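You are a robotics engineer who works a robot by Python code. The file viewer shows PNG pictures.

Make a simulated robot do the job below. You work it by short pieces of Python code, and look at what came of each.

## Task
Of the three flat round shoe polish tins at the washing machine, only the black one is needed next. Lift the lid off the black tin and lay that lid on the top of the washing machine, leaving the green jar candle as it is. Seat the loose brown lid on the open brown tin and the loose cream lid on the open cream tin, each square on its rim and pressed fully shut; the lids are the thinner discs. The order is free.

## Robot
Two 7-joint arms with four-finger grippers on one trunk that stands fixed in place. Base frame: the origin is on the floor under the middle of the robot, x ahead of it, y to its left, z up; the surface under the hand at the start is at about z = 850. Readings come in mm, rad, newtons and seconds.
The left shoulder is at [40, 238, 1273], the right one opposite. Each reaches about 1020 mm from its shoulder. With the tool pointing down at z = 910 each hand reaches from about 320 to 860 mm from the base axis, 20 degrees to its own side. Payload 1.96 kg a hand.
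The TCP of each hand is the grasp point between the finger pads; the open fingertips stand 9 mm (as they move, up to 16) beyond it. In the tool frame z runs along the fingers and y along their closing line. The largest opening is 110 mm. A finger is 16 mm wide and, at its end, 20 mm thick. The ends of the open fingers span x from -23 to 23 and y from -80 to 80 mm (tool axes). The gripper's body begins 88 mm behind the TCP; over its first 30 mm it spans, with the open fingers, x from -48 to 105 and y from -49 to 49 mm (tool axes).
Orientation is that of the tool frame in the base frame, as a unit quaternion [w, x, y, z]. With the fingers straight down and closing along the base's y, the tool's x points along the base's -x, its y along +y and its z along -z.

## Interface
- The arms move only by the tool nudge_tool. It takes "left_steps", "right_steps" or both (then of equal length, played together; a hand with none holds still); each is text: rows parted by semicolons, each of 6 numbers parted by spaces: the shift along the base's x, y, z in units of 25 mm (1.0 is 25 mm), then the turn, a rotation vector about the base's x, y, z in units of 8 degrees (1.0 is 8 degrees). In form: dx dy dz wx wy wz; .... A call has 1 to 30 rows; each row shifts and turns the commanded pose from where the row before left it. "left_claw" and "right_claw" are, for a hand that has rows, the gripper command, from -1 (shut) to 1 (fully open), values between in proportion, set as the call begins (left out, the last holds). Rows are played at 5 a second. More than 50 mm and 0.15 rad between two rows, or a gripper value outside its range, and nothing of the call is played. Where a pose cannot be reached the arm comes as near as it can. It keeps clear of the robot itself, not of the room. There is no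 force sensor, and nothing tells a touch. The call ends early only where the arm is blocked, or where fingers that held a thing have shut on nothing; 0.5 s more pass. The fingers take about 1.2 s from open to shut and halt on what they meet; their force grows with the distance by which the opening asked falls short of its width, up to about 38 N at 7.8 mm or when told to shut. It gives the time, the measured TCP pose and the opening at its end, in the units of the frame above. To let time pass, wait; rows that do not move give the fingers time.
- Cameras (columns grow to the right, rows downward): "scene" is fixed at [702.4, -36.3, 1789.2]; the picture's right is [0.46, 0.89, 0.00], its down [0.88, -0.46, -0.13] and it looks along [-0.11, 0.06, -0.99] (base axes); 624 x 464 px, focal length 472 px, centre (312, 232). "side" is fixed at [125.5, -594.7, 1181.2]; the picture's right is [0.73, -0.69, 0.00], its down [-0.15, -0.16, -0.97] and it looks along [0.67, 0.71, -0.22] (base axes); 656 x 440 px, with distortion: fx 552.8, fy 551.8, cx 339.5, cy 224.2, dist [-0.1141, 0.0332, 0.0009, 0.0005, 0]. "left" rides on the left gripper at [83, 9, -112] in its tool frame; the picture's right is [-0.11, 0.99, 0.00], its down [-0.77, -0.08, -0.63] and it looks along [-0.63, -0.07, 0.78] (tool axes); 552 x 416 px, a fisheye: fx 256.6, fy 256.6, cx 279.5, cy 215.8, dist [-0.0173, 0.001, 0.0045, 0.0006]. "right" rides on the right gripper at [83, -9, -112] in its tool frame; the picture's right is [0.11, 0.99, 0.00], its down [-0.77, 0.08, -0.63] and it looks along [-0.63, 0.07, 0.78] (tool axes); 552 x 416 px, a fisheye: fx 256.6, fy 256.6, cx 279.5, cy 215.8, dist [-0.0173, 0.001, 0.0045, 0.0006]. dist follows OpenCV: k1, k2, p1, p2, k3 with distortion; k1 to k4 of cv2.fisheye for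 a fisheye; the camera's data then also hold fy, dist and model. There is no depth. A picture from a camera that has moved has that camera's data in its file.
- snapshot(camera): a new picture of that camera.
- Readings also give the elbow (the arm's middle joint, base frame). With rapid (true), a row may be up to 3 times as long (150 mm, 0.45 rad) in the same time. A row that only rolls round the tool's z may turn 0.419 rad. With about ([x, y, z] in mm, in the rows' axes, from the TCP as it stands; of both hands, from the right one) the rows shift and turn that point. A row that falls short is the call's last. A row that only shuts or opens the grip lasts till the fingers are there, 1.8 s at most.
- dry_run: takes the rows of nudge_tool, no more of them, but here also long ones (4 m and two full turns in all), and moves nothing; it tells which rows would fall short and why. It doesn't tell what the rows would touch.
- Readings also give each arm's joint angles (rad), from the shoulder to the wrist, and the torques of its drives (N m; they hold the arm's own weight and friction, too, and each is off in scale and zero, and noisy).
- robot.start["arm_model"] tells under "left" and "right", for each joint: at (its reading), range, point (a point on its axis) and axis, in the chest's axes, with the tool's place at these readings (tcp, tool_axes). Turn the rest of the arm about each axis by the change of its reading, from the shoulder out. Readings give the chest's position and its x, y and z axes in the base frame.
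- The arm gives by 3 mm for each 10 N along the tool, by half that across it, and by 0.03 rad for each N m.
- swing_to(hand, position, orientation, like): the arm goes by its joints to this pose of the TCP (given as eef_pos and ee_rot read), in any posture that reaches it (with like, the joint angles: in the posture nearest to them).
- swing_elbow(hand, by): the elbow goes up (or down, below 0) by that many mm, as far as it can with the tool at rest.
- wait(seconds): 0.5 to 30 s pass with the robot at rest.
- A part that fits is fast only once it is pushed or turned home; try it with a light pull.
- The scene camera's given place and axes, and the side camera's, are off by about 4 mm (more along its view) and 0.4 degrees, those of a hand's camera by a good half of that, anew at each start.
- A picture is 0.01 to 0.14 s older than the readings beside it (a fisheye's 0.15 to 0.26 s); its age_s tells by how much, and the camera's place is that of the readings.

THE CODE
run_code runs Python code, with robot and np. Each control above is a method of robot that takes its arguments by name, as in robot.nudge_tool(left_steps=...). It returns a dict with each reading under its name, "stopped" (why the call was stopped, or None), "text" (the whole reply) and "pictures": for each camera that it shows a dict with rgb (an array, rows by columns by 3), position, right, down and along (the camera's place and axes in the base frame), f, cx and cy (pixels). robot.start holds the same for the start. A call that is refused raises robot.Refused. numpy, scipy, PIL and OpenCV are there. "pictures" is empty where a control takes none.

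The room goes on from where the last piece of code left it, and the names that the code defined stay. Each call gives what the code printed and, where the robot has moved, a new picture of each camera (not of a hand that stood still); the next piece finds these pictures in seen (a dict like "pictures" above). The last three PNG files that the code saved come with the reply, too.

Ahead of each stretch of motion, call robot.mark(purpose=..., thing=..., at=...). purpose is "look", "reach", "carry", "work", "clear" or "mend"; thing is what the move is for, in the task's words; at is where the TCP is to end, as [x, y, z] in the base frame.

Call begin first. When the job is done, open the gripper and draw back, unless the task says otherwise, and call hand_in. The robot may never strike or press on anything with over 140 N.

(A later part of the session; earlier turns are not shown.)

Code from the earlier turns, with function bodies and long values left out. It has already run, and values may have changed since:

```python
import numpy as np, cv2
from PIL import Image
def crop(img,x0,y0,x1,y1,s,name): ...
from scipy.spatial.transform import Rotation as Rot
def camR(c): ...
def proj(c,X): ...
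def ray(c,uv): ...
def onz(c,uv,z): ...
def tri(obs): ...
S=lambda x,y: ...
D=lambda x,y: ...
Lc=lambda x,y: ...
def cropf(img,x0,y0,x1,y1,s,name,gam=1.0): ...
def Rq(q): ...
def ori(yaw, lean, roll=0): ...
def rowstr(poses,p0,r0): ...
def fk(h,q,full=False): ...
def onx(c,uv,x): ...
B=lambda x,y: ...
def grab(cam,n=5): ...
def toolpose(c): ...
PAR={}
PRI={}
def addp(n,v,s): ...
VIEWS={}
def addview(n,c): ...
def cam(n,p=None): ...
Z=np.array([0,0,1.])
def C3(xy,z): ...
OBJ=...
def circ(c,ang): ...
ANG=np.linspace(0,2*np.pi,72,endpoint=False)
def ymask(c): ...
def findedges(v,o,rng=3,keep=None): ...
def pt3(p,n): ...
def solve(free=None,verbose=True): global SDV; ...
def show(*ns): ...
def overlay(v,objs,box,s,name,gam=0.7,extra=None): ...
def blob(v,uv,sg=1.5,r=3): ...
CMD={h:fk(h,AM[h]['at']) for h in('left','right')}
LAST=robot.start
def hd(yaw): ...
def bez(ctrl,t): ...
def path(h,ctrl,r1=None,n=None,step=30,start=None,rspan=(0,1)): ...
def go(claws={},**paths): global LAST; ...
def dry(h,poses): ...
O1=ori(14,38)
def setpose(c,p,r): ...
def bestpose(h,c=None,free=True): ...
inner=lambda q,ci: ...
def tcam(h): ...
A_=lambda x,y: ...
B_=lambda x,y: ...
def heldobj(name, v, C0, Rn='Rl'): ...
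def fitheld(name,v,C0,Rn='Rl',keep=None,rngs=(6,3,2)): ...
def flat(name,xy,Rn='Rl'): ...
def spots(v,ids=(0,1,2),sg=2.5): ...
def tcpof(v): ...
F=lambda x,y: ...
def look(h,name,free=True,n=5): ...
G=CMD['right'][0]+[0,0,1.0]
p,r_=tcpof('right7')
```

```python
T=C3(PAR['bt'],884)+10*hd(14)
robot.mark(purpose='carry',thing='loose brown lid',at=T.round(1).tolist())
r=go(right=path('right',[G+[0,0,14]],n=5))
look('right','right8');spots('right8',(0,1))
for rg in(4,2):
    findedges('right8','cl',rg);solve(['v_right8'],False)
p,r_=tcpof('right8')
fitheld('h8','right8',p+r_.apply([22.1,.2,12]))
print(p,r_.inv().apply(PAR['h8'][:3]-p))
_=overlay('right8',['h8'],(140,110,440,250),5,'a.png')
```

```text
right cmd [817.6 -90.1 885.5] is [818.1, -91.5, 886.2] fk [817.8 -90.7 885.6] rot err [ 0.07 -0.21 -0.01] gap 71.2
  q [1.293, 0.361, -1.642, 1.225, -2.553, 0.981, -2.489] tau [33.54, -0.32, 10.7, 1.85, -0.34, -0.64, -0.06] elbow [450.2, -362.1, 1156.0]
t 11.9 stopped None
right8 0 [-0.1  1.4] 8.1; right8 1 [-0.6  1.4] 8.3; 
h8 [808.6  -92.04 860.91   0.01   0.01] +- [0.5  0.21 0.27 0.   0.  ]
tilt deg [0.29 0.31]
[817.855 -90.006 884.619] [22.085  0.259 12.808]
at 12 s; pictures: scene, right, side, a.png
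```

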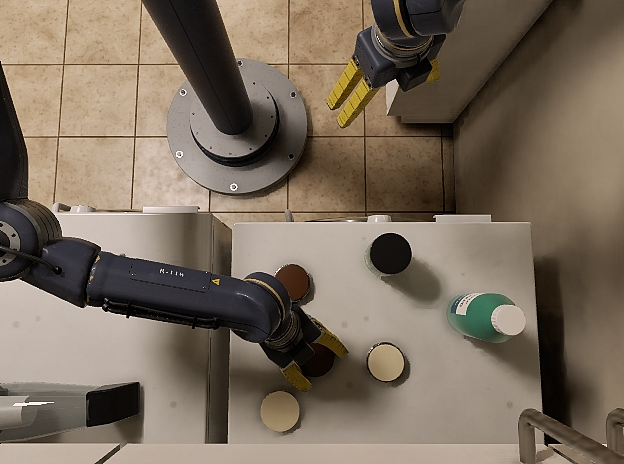

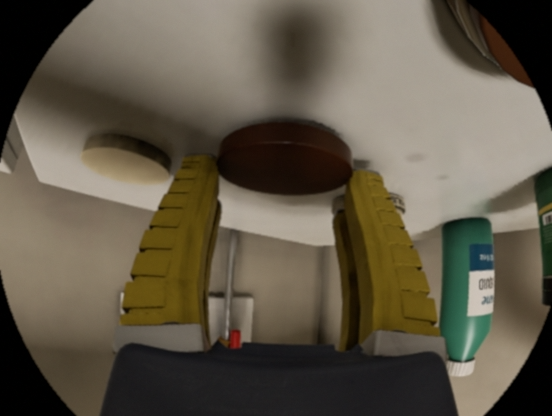

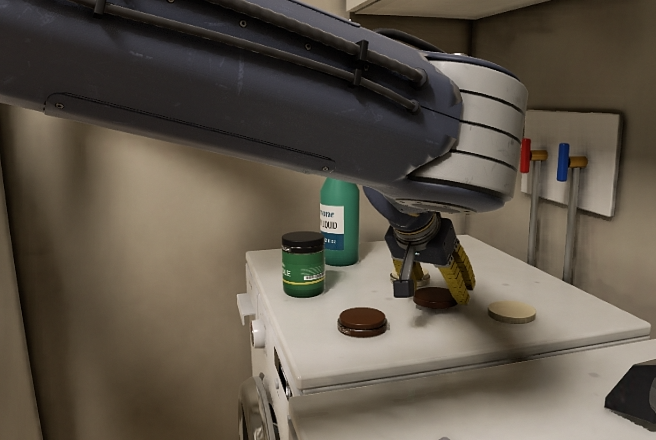

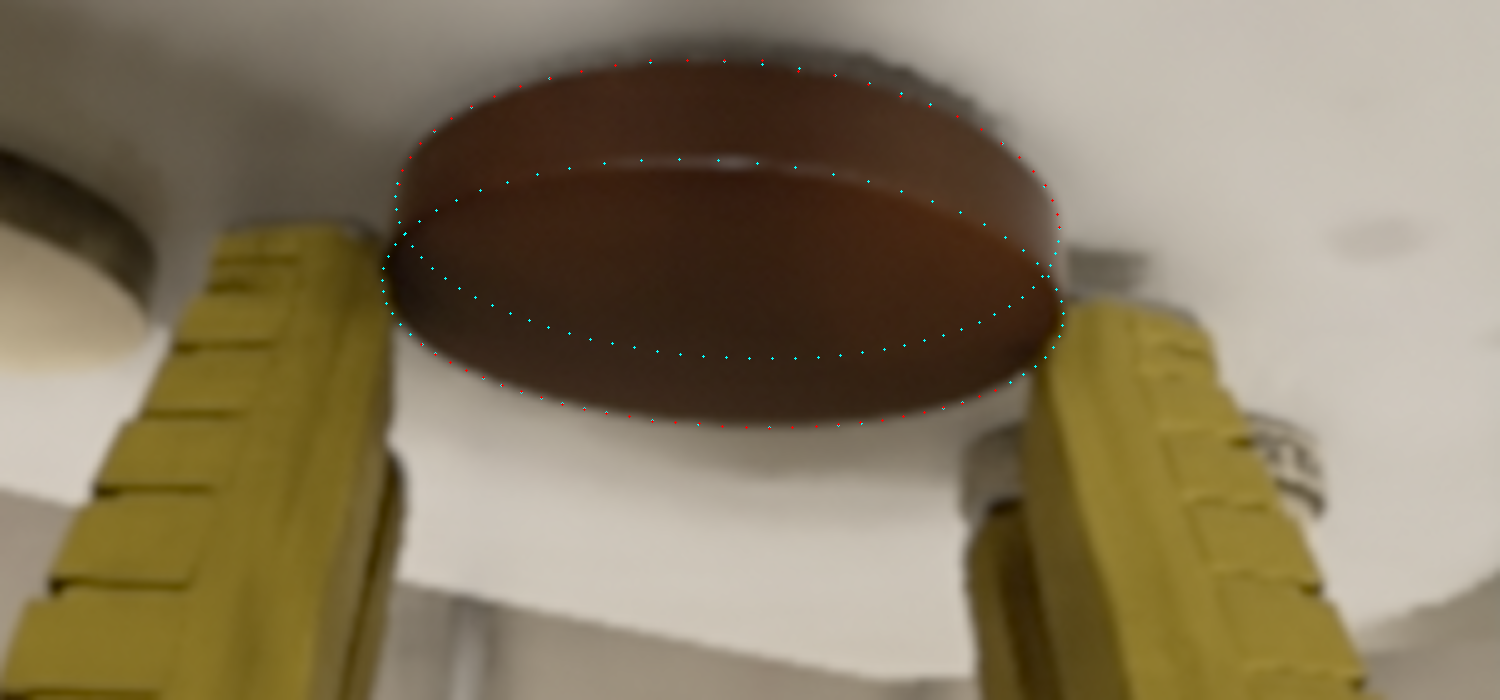

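```python
off=PAR['h8'][:3]-tcpof('right8')[0]
H=C3(PAR['bt'],PAR['z0']+PAR['Ht']+11)-off
print(off,H)
r=go(right=path('right',[CMD['right'][0]+[-15,2,35],H+[40,-7,14],H],n=9))
look('right','right9');spots('right9',(0,1),2)
for rg in(4,2):
    findedges('right9','cl',rg);solve(['v_right9'],False)
p,r_=tcpof('right9')
heldobj('h9','right9',p+off)
print(p)
overlay('right9',['h9','bt'],(140,70,440,230),5,'a.png');_=cropf(VIEWS['right9']['rgb'],140,70,440,230,5,'b.png',0.55)
```

```text
[ -9.257  -2.038 -23.707] [674.895 -65.178 904.046]
right cmd [674.9 -65.2 904. ] is [673.8, -65.3, 903.4] fk [674.3 -65.  903. ] rot err [ 0.05 -0.36  0.1 ] gap 70.7
  q [1.36, 0.48, -1.794, 1.784, -2.869, 1.274, -2.117] tau [29.01, 0.2, 11.14, 2.66, -0.61, -0.27, -0.05] elbow [436.3, -413.5, 1182.7]
t 14.0 stopped None
right9 0 [4. 4.] 21.1; right9 1 [-4. -4.] 15.6; 
[674.679 -64.658 904.297]
at 14 s; pictures: scene, right, side, a.png, b.png
```

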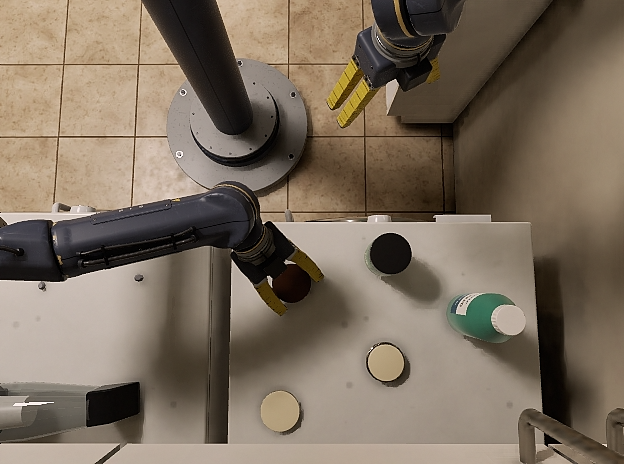

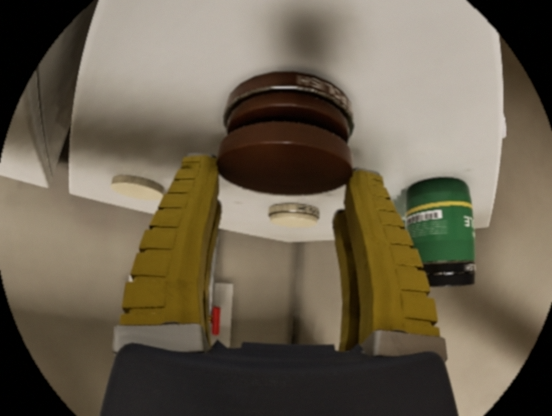

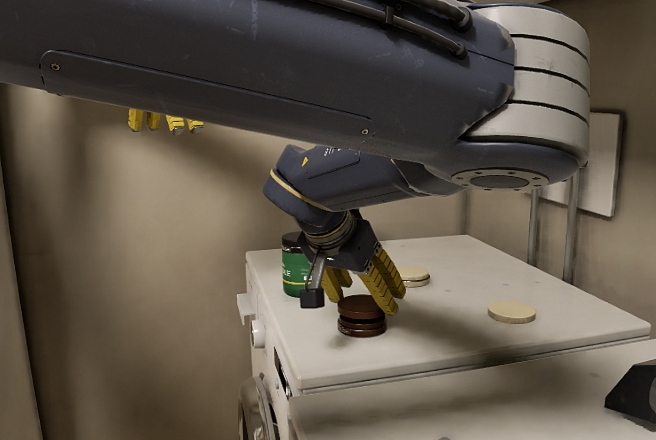

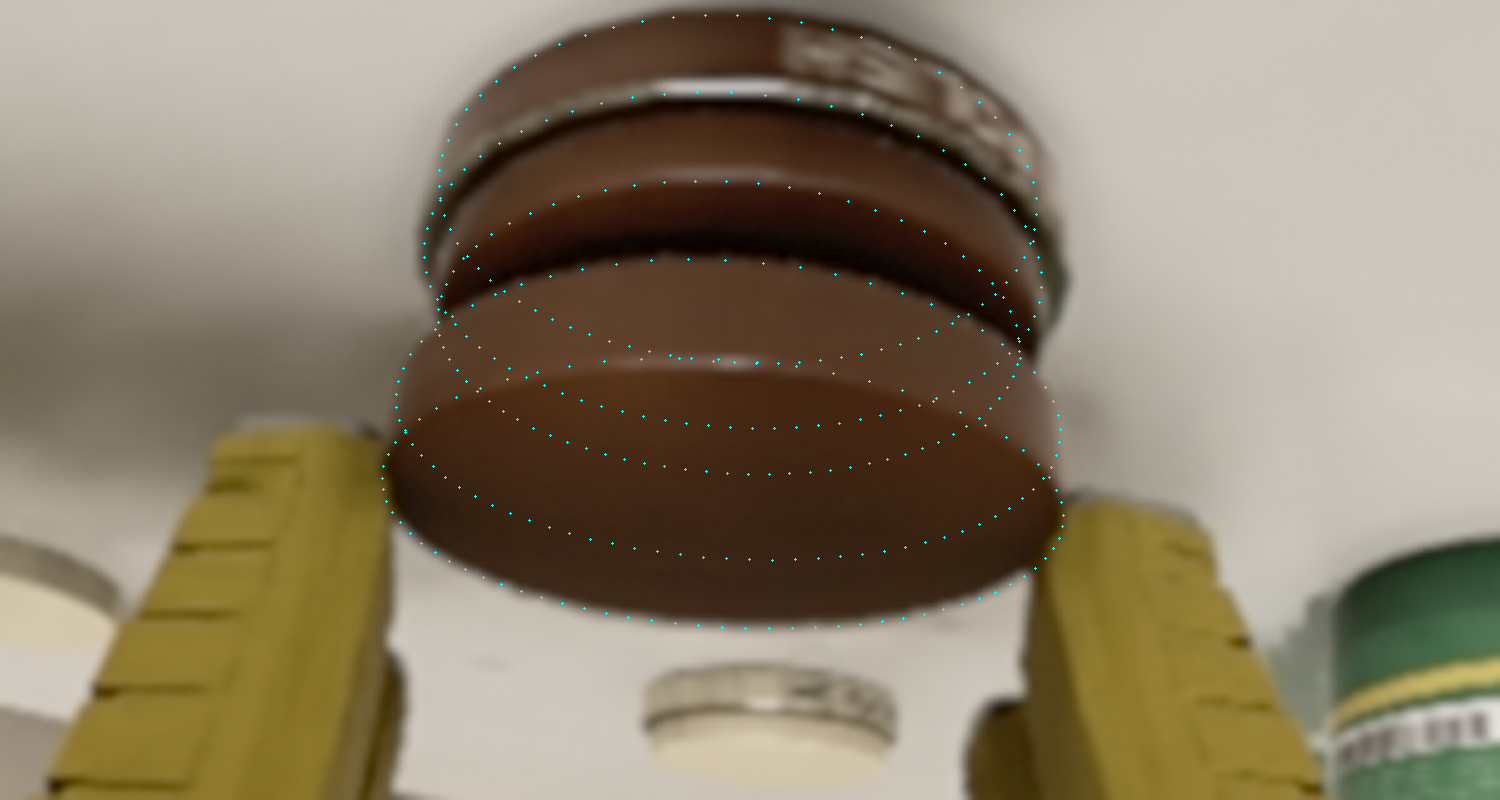

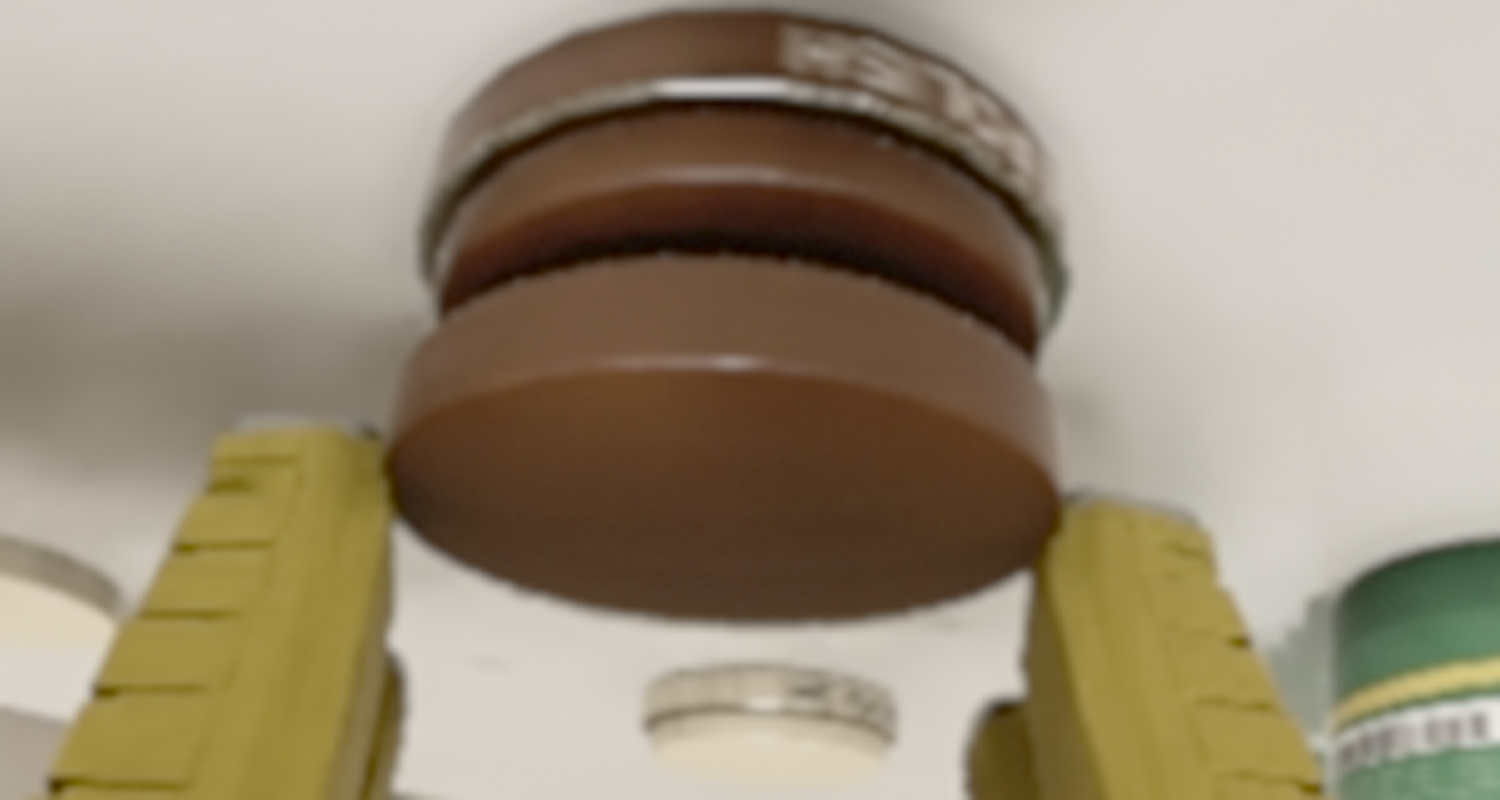

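```python
addp('Rbd',37,3);PRI['Hb']=(np.array([10.]),np.array([0.5]))
def tin(n): OBJ[n]=lambda p:[(C3(p[n],p['z0']),p['Rb'][0],Z),(C3(p[n],p['z0']+p['Hb']),p['Rbd'][0],Z),(C3(p[n],p['z0']+p['Ht']),p['Rn'][0],Z)]
tin('bt');tin('ct')
def outside(v,o,m=3):
    c=cam(v);al=np.vstack([proj(c,circ(k,ANG)) for k in OBJ[o](PAR)]).astype(np.float32);hull=cv2.convexHull(al)
    return lambda q,ci:cv2.pointPolygonTest(hull,(float(q[0]),float(q[1])),True)<-m
fitheld('h9','right9',p+off,rngs=(3,2))
for rg in(6,3,2):
    findedges('right9','bt',rg,outside('right9','h9'));findedges('right9','ct',2);findedges('right9','k',2)
    solve(['bt','Rbd','Rb','Hb'],False)
for v,o in(('side0','bt'),('side0','ct'),('right0','bt'),('left0','ct'),('right1','ct')): findedges(v,o,2)
solve()
show('bt','h9','Rb','Rbd','Hb','Rn','Ht','Rl','Hl','z0','c_right','ct','cl','k','can')
p,r_=tcpof('right9');print(p,r_.inv().apply(PAR['h9'][:3]-p))
overlay('right9',['h9','bt'],(140,65,440,230),5,'a.png')
addview('side9',grab('side'));addview('scene9',grab('scene'))
overlay('side9',['h9','bt'],(325,280,405,345),14,'b.png',.55);_=overlay('scene9',['h9'],(255,245,330,320),12,'c.png',.55)
```

```text
h9 [666.06 -66.62 880.13  -0.01   0.  ] +- [0.57 0.21 0.29 0.   0.  ]
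tilt deg [-0.57  0.19]
scene0 bl 74 -0.12 0.12 | scene0 cl 74 0.06 0.27 | scene0 k 67 -0.10 0.19 | side0 bl 74 -0.05 0.06 | side0 cl 60 -0.15 0.17 | side0 bt 76 0.07 0.13 | side0 ct 75 -0.11 0.14 | side0 k 69 -0.03 0.19 | left0 ct 72 0.23 0.23 | left0 k 64 -0.03 0.14 | right0 bl 74 0.30 0.30 | right0 cl 44 -0.10 0.16 | right0 bt 76 0.28 0.28 | right1 bl 74 0.07 0.12 | right1 cl 58 -0.05 0.17 | right1 ct 50 -0.15 0.21 | right1 bt 16 0.04 0.10 | right1 k 34 0.64 0.82 | right2 bl 74 0.01 0.10 | right2 cl 48 -0.13 0.21 | right4 bl2 76 0.04 0.12 | right4 cl 62 -0.05 0.13 | right3 cl 53 0.02 0.23 | right3 bl3 64 -0.01 0.12 | right2 bt 6 -0.01 0.17 | right3 bt 7 0.05 0.14 | right4 bt 10 -0.16 0.21 | right5 bl2 74 0.02 0.10 | right5 cl 54 -0.09 0.19 | right6 bl2 74 0.03 0.14 | right6 cl 52 -0.11 0.20 | right7 cl 63 0.01 0.15 | right7 h7 62 -0.00 0.10 | right8 cl 74 0.20 0.21 | right8 h8 59 -0.00 0.08 | right9 cl 56 -0.09 0.15 | right9 h9 60 -0.01 0.14 | right9 bt 35 -0.08 0.28 | right9 ct 41 -0.41 0.48 | right9 k 25 0.25 0.53 | 
bt [665.79 -67.89] +- [1.31 1.37]
h9 [667.78 -66.9  878.4   -0.01   0.  ] +- [1.49 1.39 1.37 0.01 0.  ]
Rb [35.89] +- [0.23]
Rbd [36.39] +- [0.23]
Hb [10.07] +- [0.47]
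Rn [33.1] +- [0.33]
Ht [19.46] +- [0.27]
Rl [36.44] +- [0.13]
Hl [9.96] +- [0.11]
z0 [848.94] +- [1.33]
c_right [-0.368 -0.034 -2.209  0.001 -0.002  0.001] +- [1.3  1.21 1.42 0.   0.   0.  ]
ct [881.53  21.26] +- [1.62 1.51]
cl [ 868.38 -197.29] +- [1.54 1.53]
k [705.41 115.08] +- [1.33 1.37]
can [707.28 116.45] +- [1.38 1.52]
[675.414 -64.923 903.573] [21.792 -0.049 14.855]
at 14 s; pictures: a.png, b.png, c.png
```

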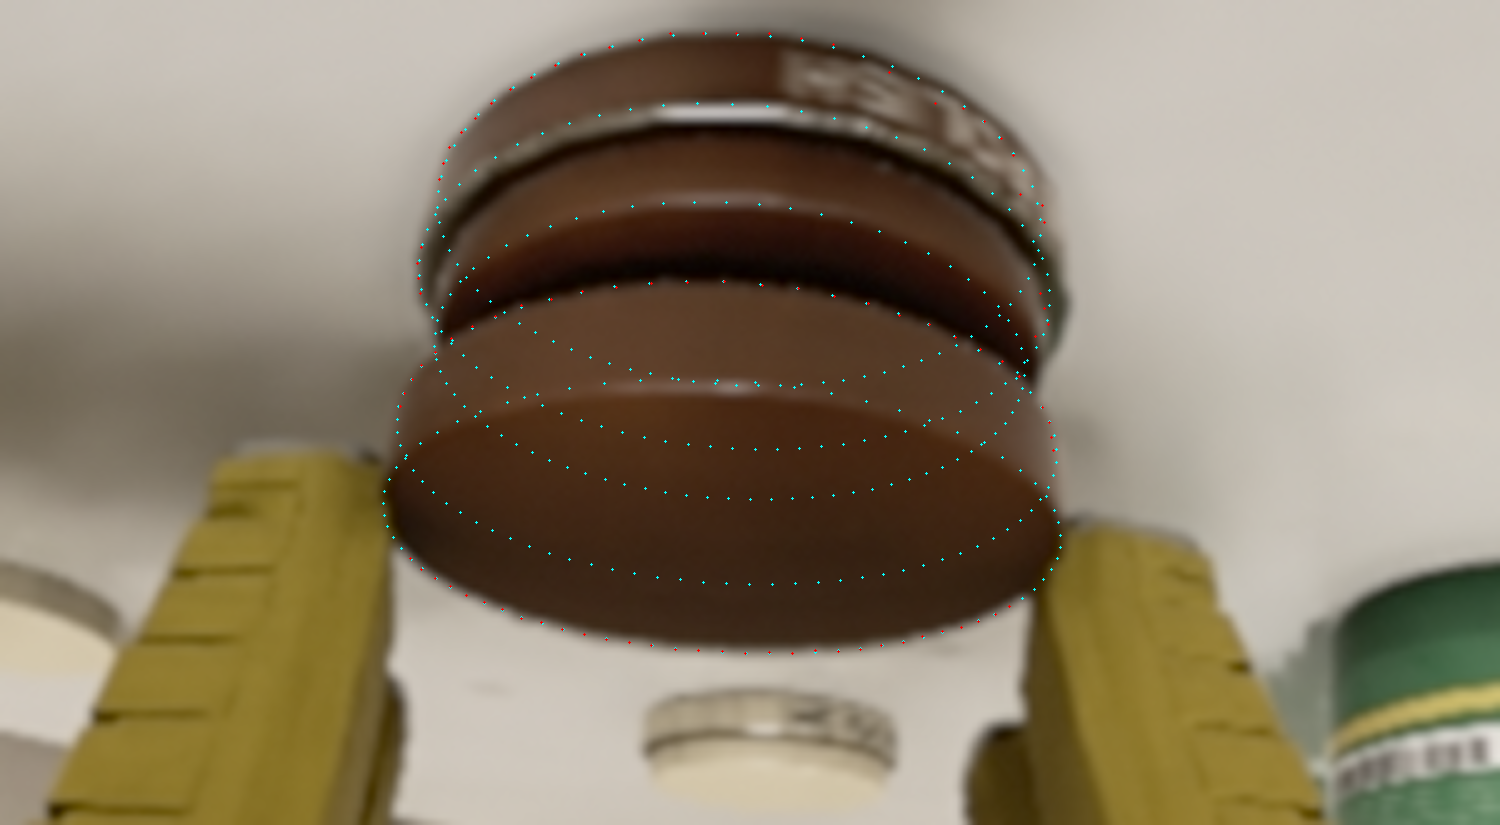

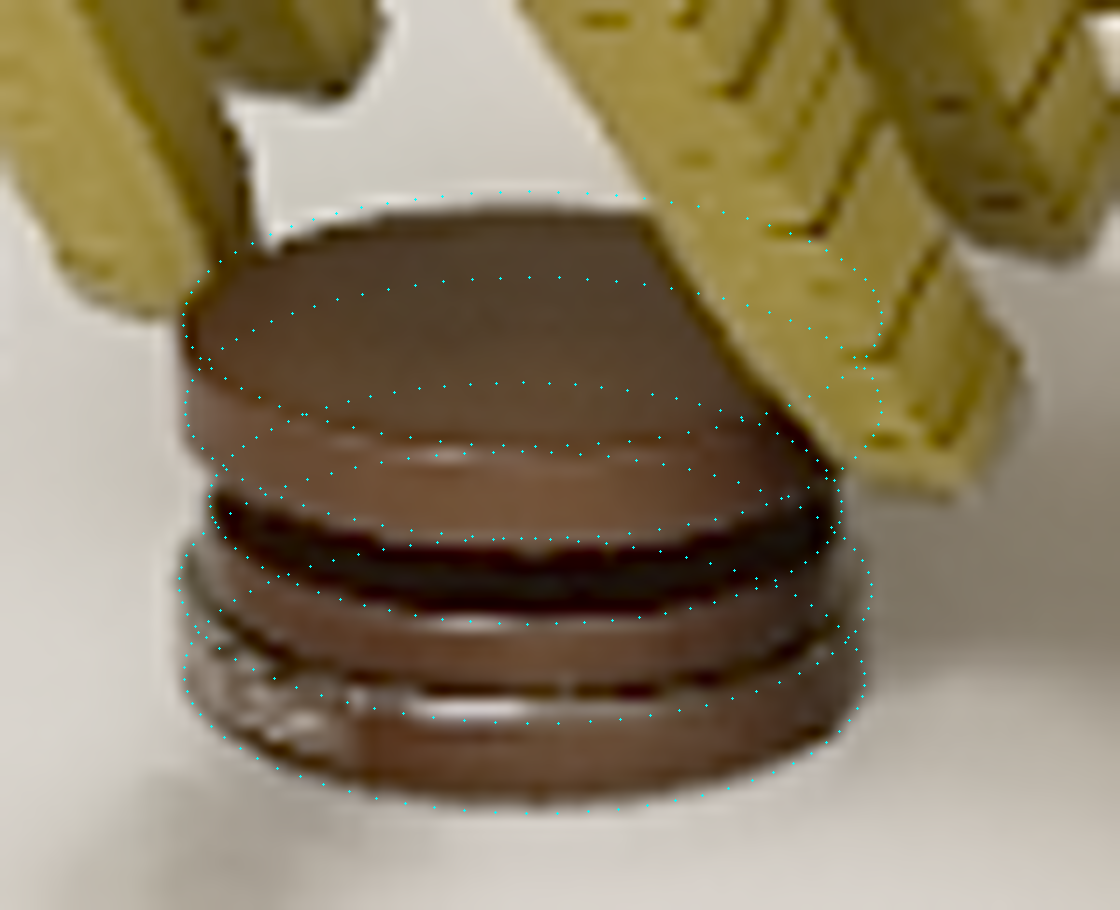

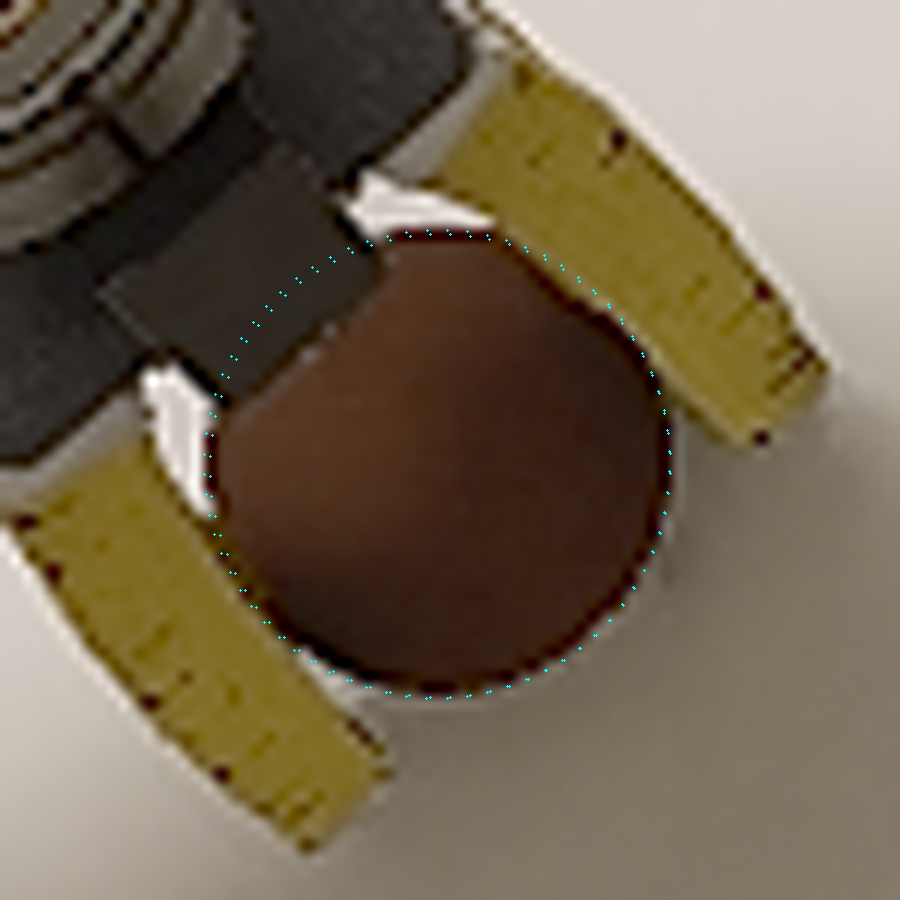

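```python
S0=CMD['right'][0]+[-1.3,-0.9,-19]
robot.mark(purpose='carry',thing='loose brown lid',at=S0.round(1).tolist())
pa=path('right',[S0+[0,0,16],S0+[0,0,12],S0],n=5)
print(dry('right',pa+[(S0+[2,0.5,-9],O1)]))
r=go(right=pa)
look('right','right10');addview('side10',grab('side'))
for rg in(3,2):
    findedges('right10','cl',rg);findedges('right10','ct',rg);solve(['v_right10'],False)
p,r_=tcpof('right10');print(p)
fitheld('h10','right10',p+r_.apply([21.8,0,14.5]),rngs=(4,2))
overlay('right10',['h10','bt'],(140,80,440,230),5,'a.png');cropf(VIEWS['right10']['rgb'],140,80,440,230,5,'b.png',.55);_=cropf(VIEWS['side10']['rgb'],325,280,405,345,14,'c.png',.55)
```

```text
every row is in reach
right cmd [673.6 -66.1 885. ] is [674.3, -67.3, 888.2] fk [674.4 -66.  888.5] rot err [ 0.09 -0.36 -0.01] gap 71.1
  q [1.393, 0.464, -1.881, 1.766, -2.862, 1.206, -2.028] tau [24.55, -1.44, 8.63, 2.28, 0.23, -0.24, -0.06] elbow [439.6, -409.4, 1189.7]
t 15.4 stopped None
[674.253 -66.397 887.518]
h10 [663.91 -69.44 863.33  -0.01  -0.  ] +- [0.68 0.26 0.34 0.01 0.  ]
tilt deg [-0.42 -0.06]
at 15 s; pictures: scene, right, side, a.png, b.png, c.png
```

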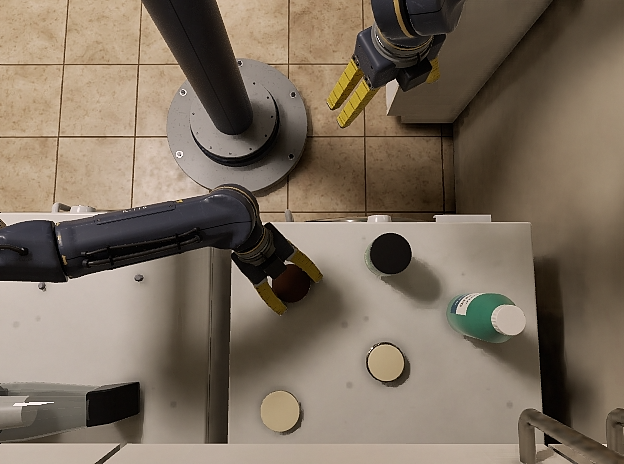

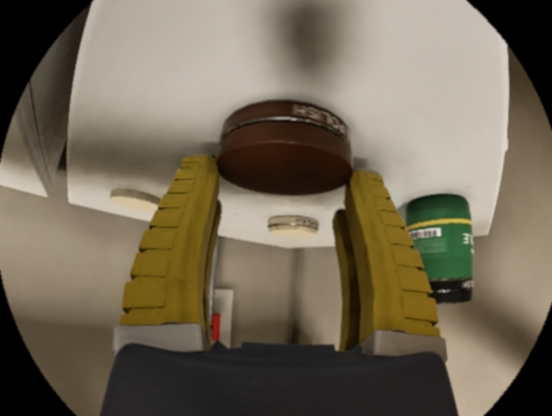

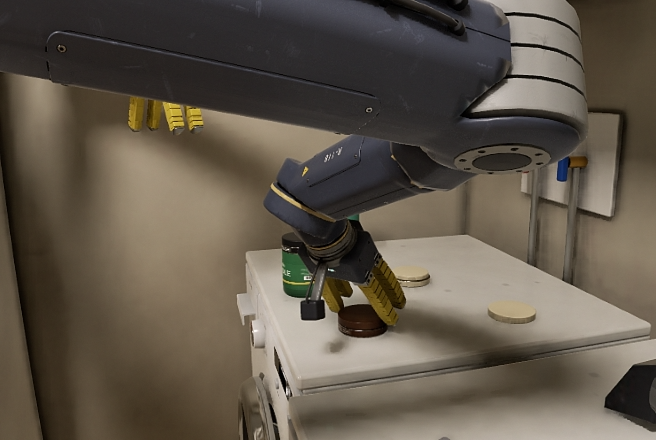

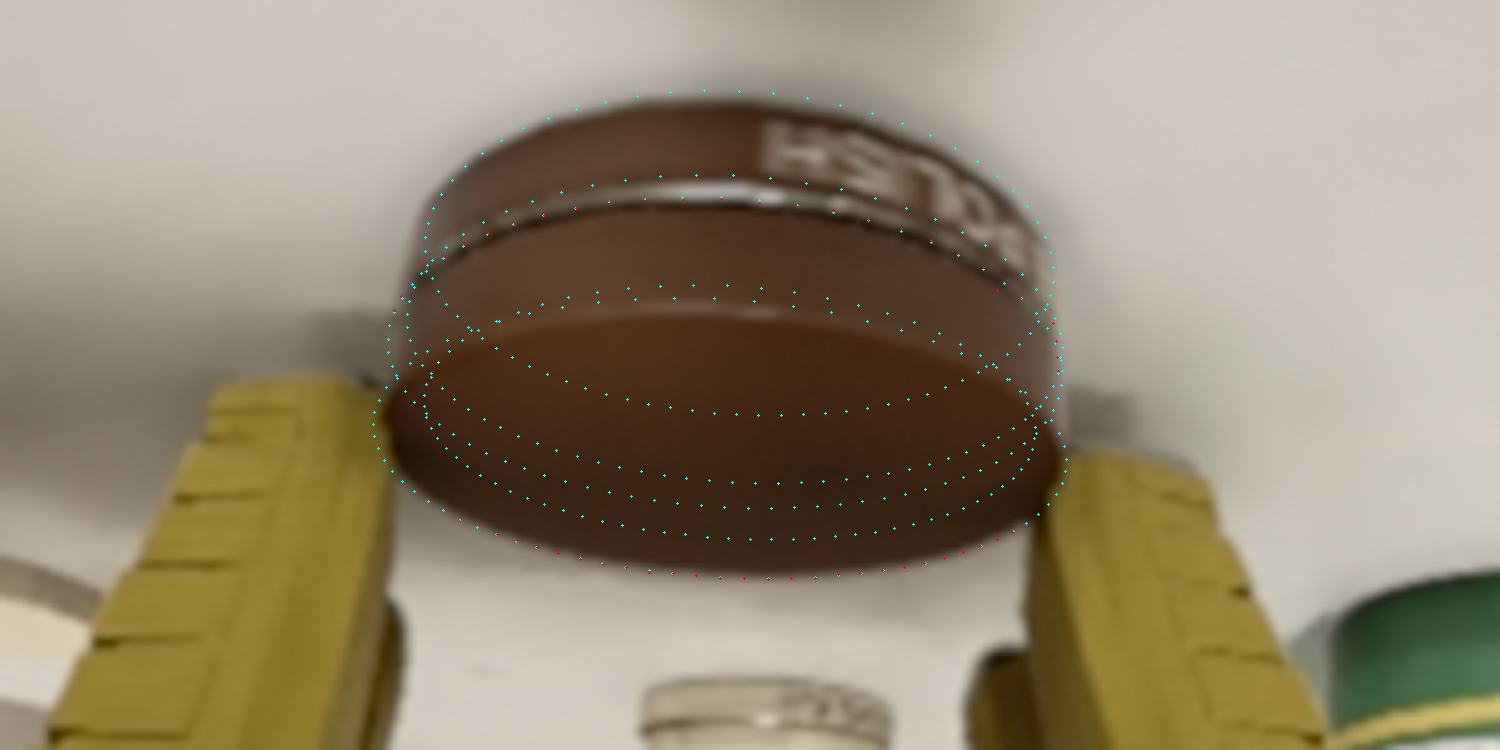

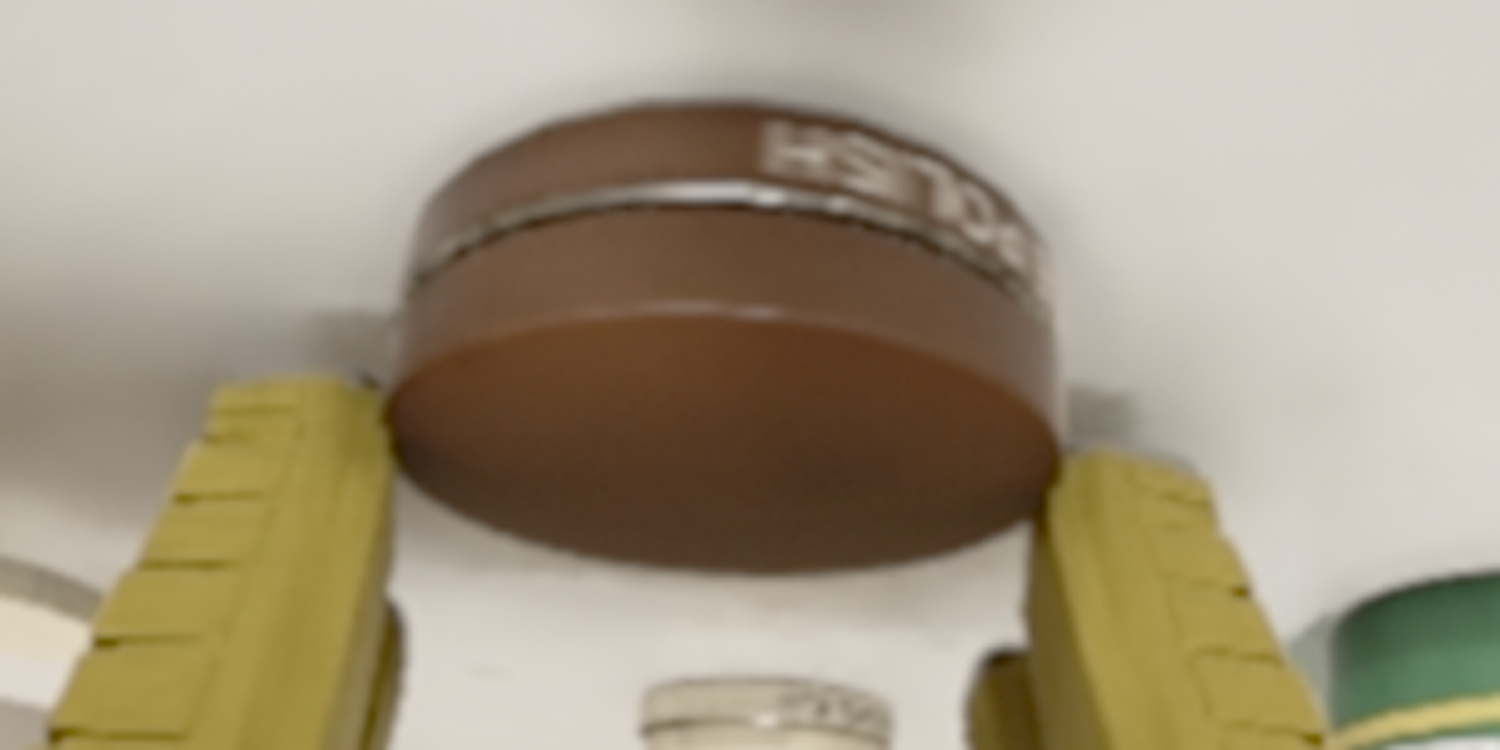

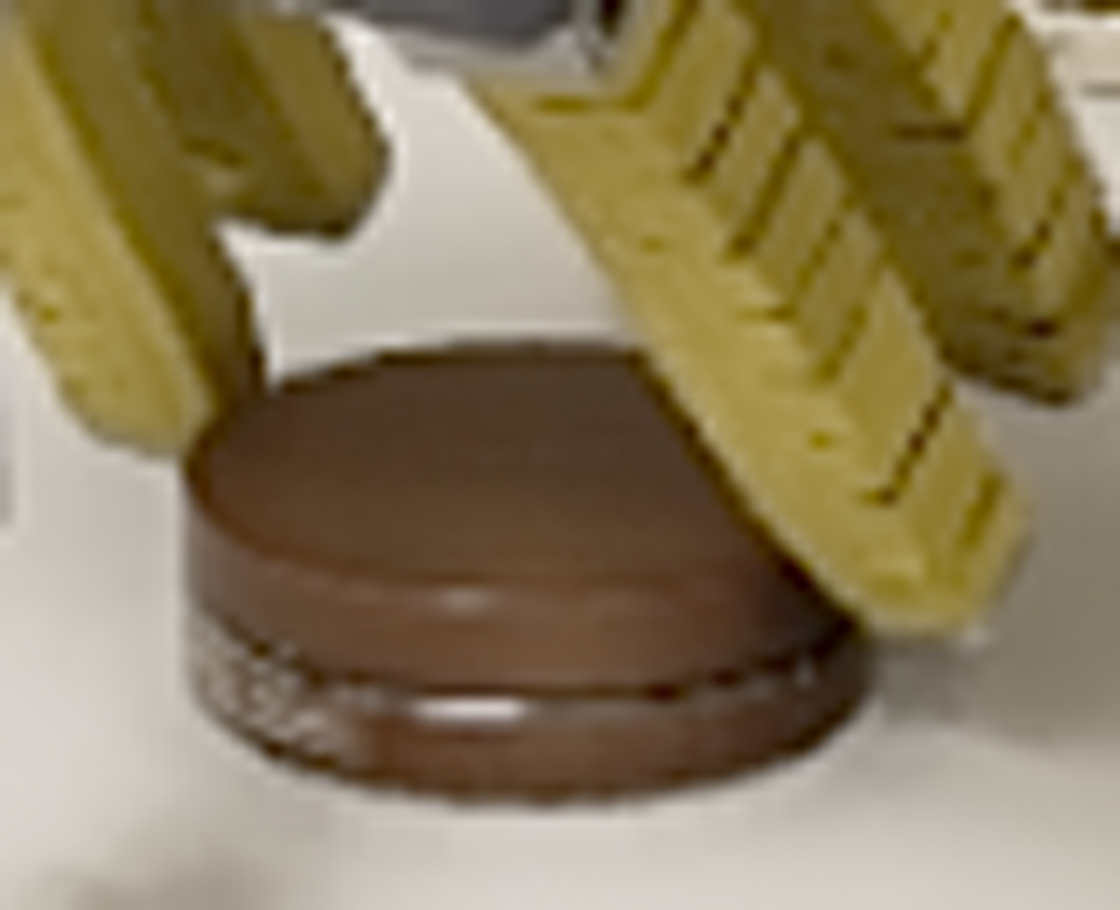

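```python
S1=S0+1.0*hd(14)+[0,0,-6.5]
robot.mark(purpose='work',thing='brown lid on the brown tin',at=S1.round(1).tolist())
r=go(right=path('right',[S1],n=3)+[(S1,O1)])
def wrench(h,tau0):
    q=LAST[h+'_joint angles'];p,R_,pts,axs=fk(h,q,True);J=np.cross(axs,p-pts)
    d=np.array(LAST[h+'_joint torques'])-np.array(tau0)
    return -np.linalg.lstsq(J,d,rcond=None)[0].round(1)
tauB=[29.2,0.0,11.1,2.6,-0.6,-0.3,-0.05]
print('force on hand',wrench('right',tauB))
look('right','right11',False);addview('side11',grab('side'))
for rg in(3,2):
    findedges('right11','cl',rg);findedges('right11','ct',rg);solve(['v_right11'],False)
p,r_=tcpof('right11');print(p)
Image.fromarray(np.vstack([cropf(VIEWS[v]['rgb'],170,90,400,205,6,None,.55) for v in('right10','right11')])).save('a.png')
Image.fromarray(np.hstack([cropf(VIEWS[v]['rgb'],330,290,405,345,10,None,.55) for v in('side10','side11')])).save('b.png')
```

```text
right cmd [674.6 -65.8 878.5] is [674.5, -67.1, 886.4] fk [675.  -66.1 885.5] rot err [ 0.23 -0.3  -0.09] gap 71.5
  q [1.401, 0.459, -1.899, 1.759, -2.854, 1.19, -2.012] tau [19.55, -1.15, 5.47, 0.42, 0.68, 0.02, -0.1] elbow [442.5, -409.6, 1192.5]
t 16.4 stopped None
force on hand [-0. -0.  0.]
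[674.602 -66.5   885.866]
at 16 s; pictures: scene, side, a.png, b.png
```

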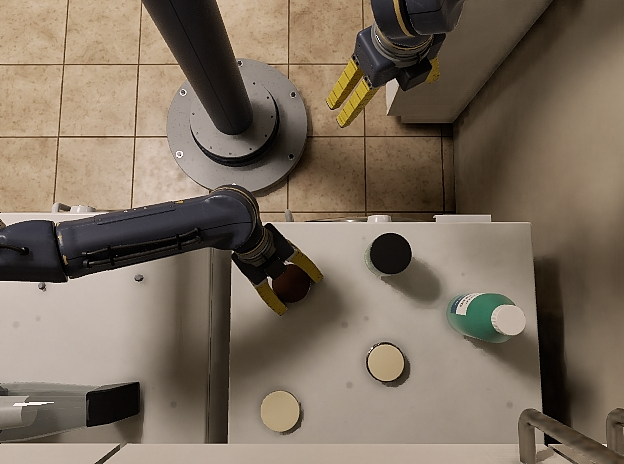

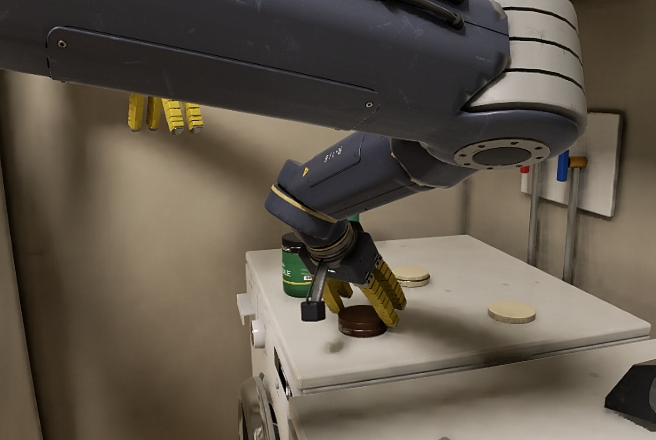

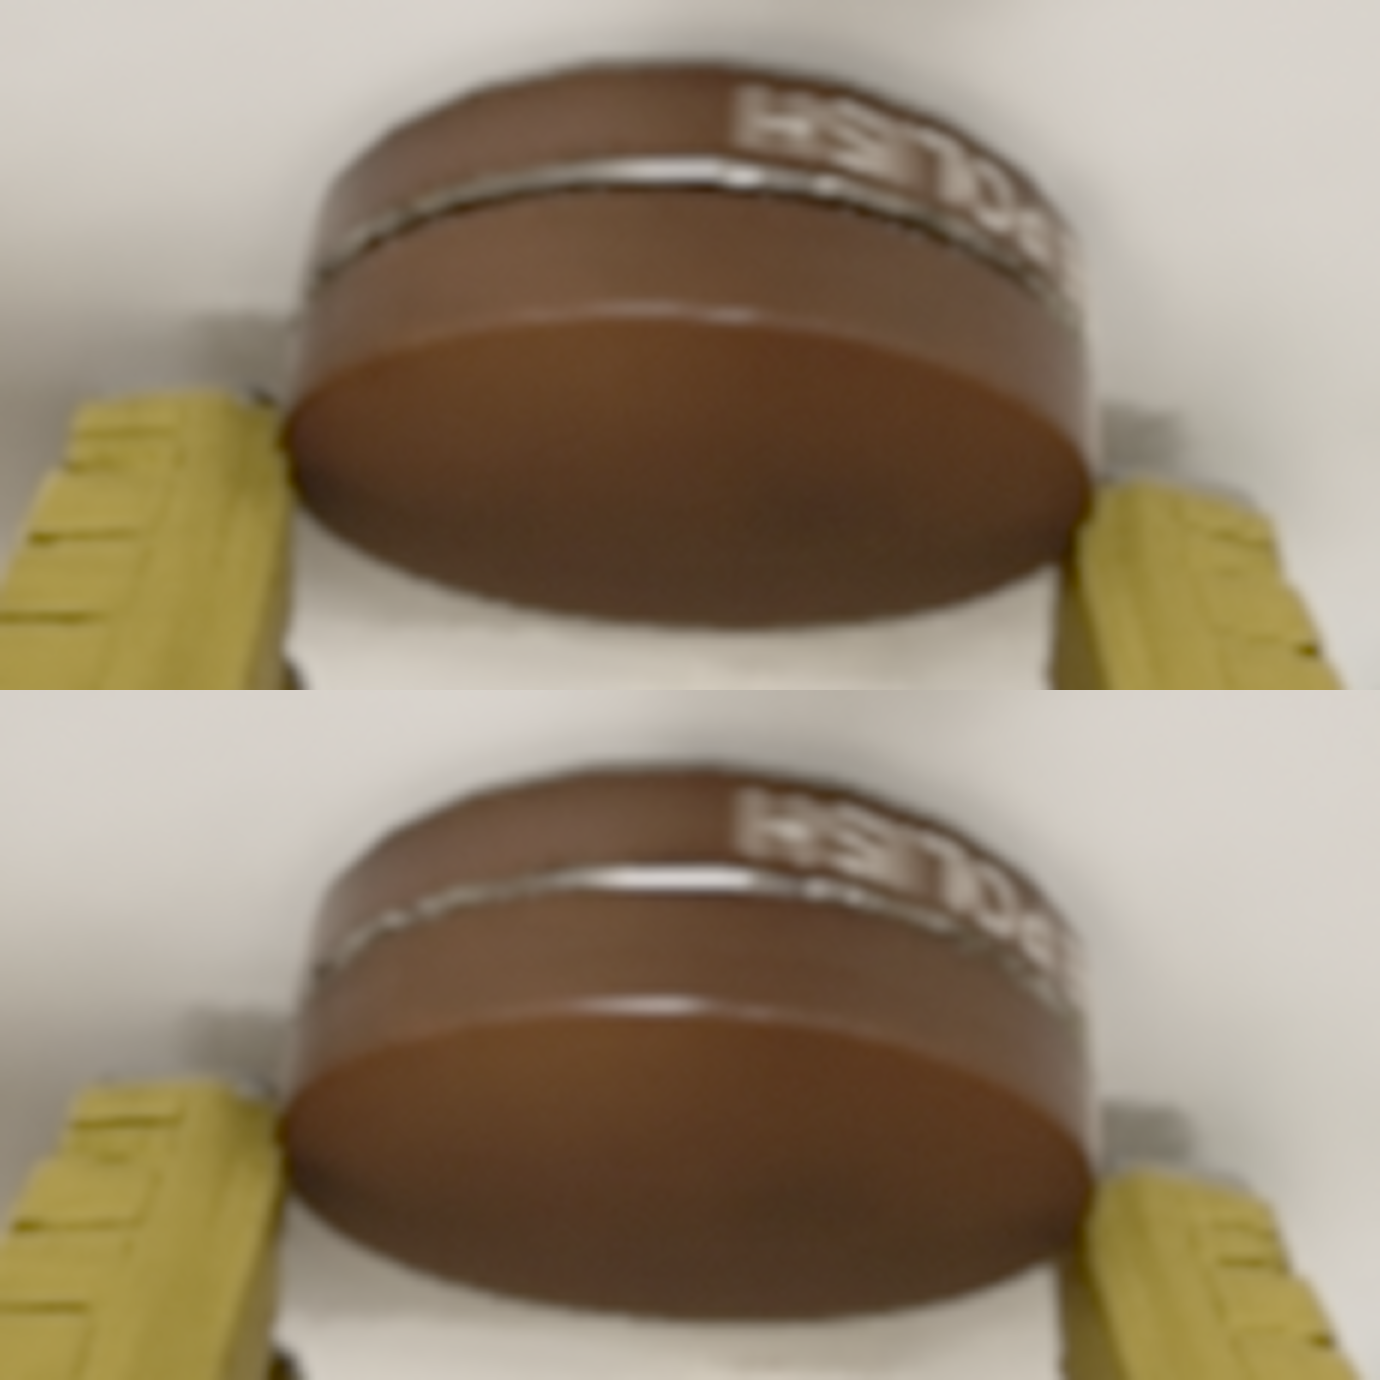

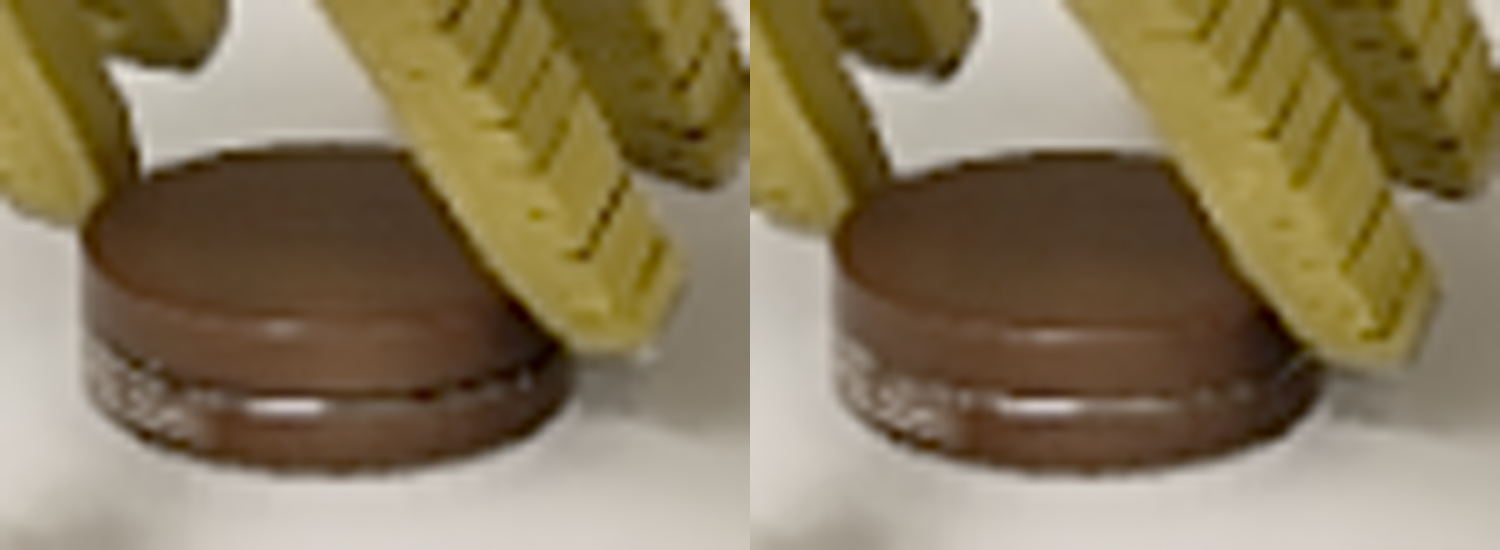

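```python
def wrench(h,tau0):
    q=LAST[h+'_joint angles'];p,R_,pts,axs=fk(h,q,True);J=np.cross(axs,p-pts)/1000
    d=np.array(LAST[h+'_joint torques'])-np.array(tau0)
    return -np.linalg.lstsq(J,d,rcond=None)[0].round(1)
print('force before',wrench('right',tauB))
S2=S1+0.5*hd(14)+[0,0,-5]
robot.mark(purpose='work',thing='brown lid on the brown tin',at=S2.round(1).tolist())
r=go(right=path('right',[S2],n=2)+[(S2,O1)])
print('force on hand',wrench('right',tauB))
look('right','right12',False);addview('side12',grab('side'))
Image.fromarray(np.vstack([cropf(VIEWS[v]['rgb'],170,90,400,205,6,None,.55) for v in('right11','right12')])).save('a.png')
Image.fromarray(np.hstack([cropf(VIEWS[v]['rgb'],330,290,405,345,10,None,.55) for v in('side11','side12')])).save('b.png')
```

```text
force before [-6.8 -4.2 19.1]
right cmd [675.1 -65.7 873.5] is [675.1, -66.6, 885.2] fk [676.3 -67.  884.6] rot err [ 0.01 -0.58 -0.05] gap 72.2
  q [1.414, 0.454, -1.922, 1.756, -2.855, 1.178, -1.99] tau [14.67, -2.1, 2.53, 1.37, 1.45, 0.16, 0.04] elbow [447.9, -404.1, 1192.9]
t 17.2 stopped None
force on hand [-5.3 -5.3 25.8]
at 17 s; pictures: scene, side, a.png, b.png
```

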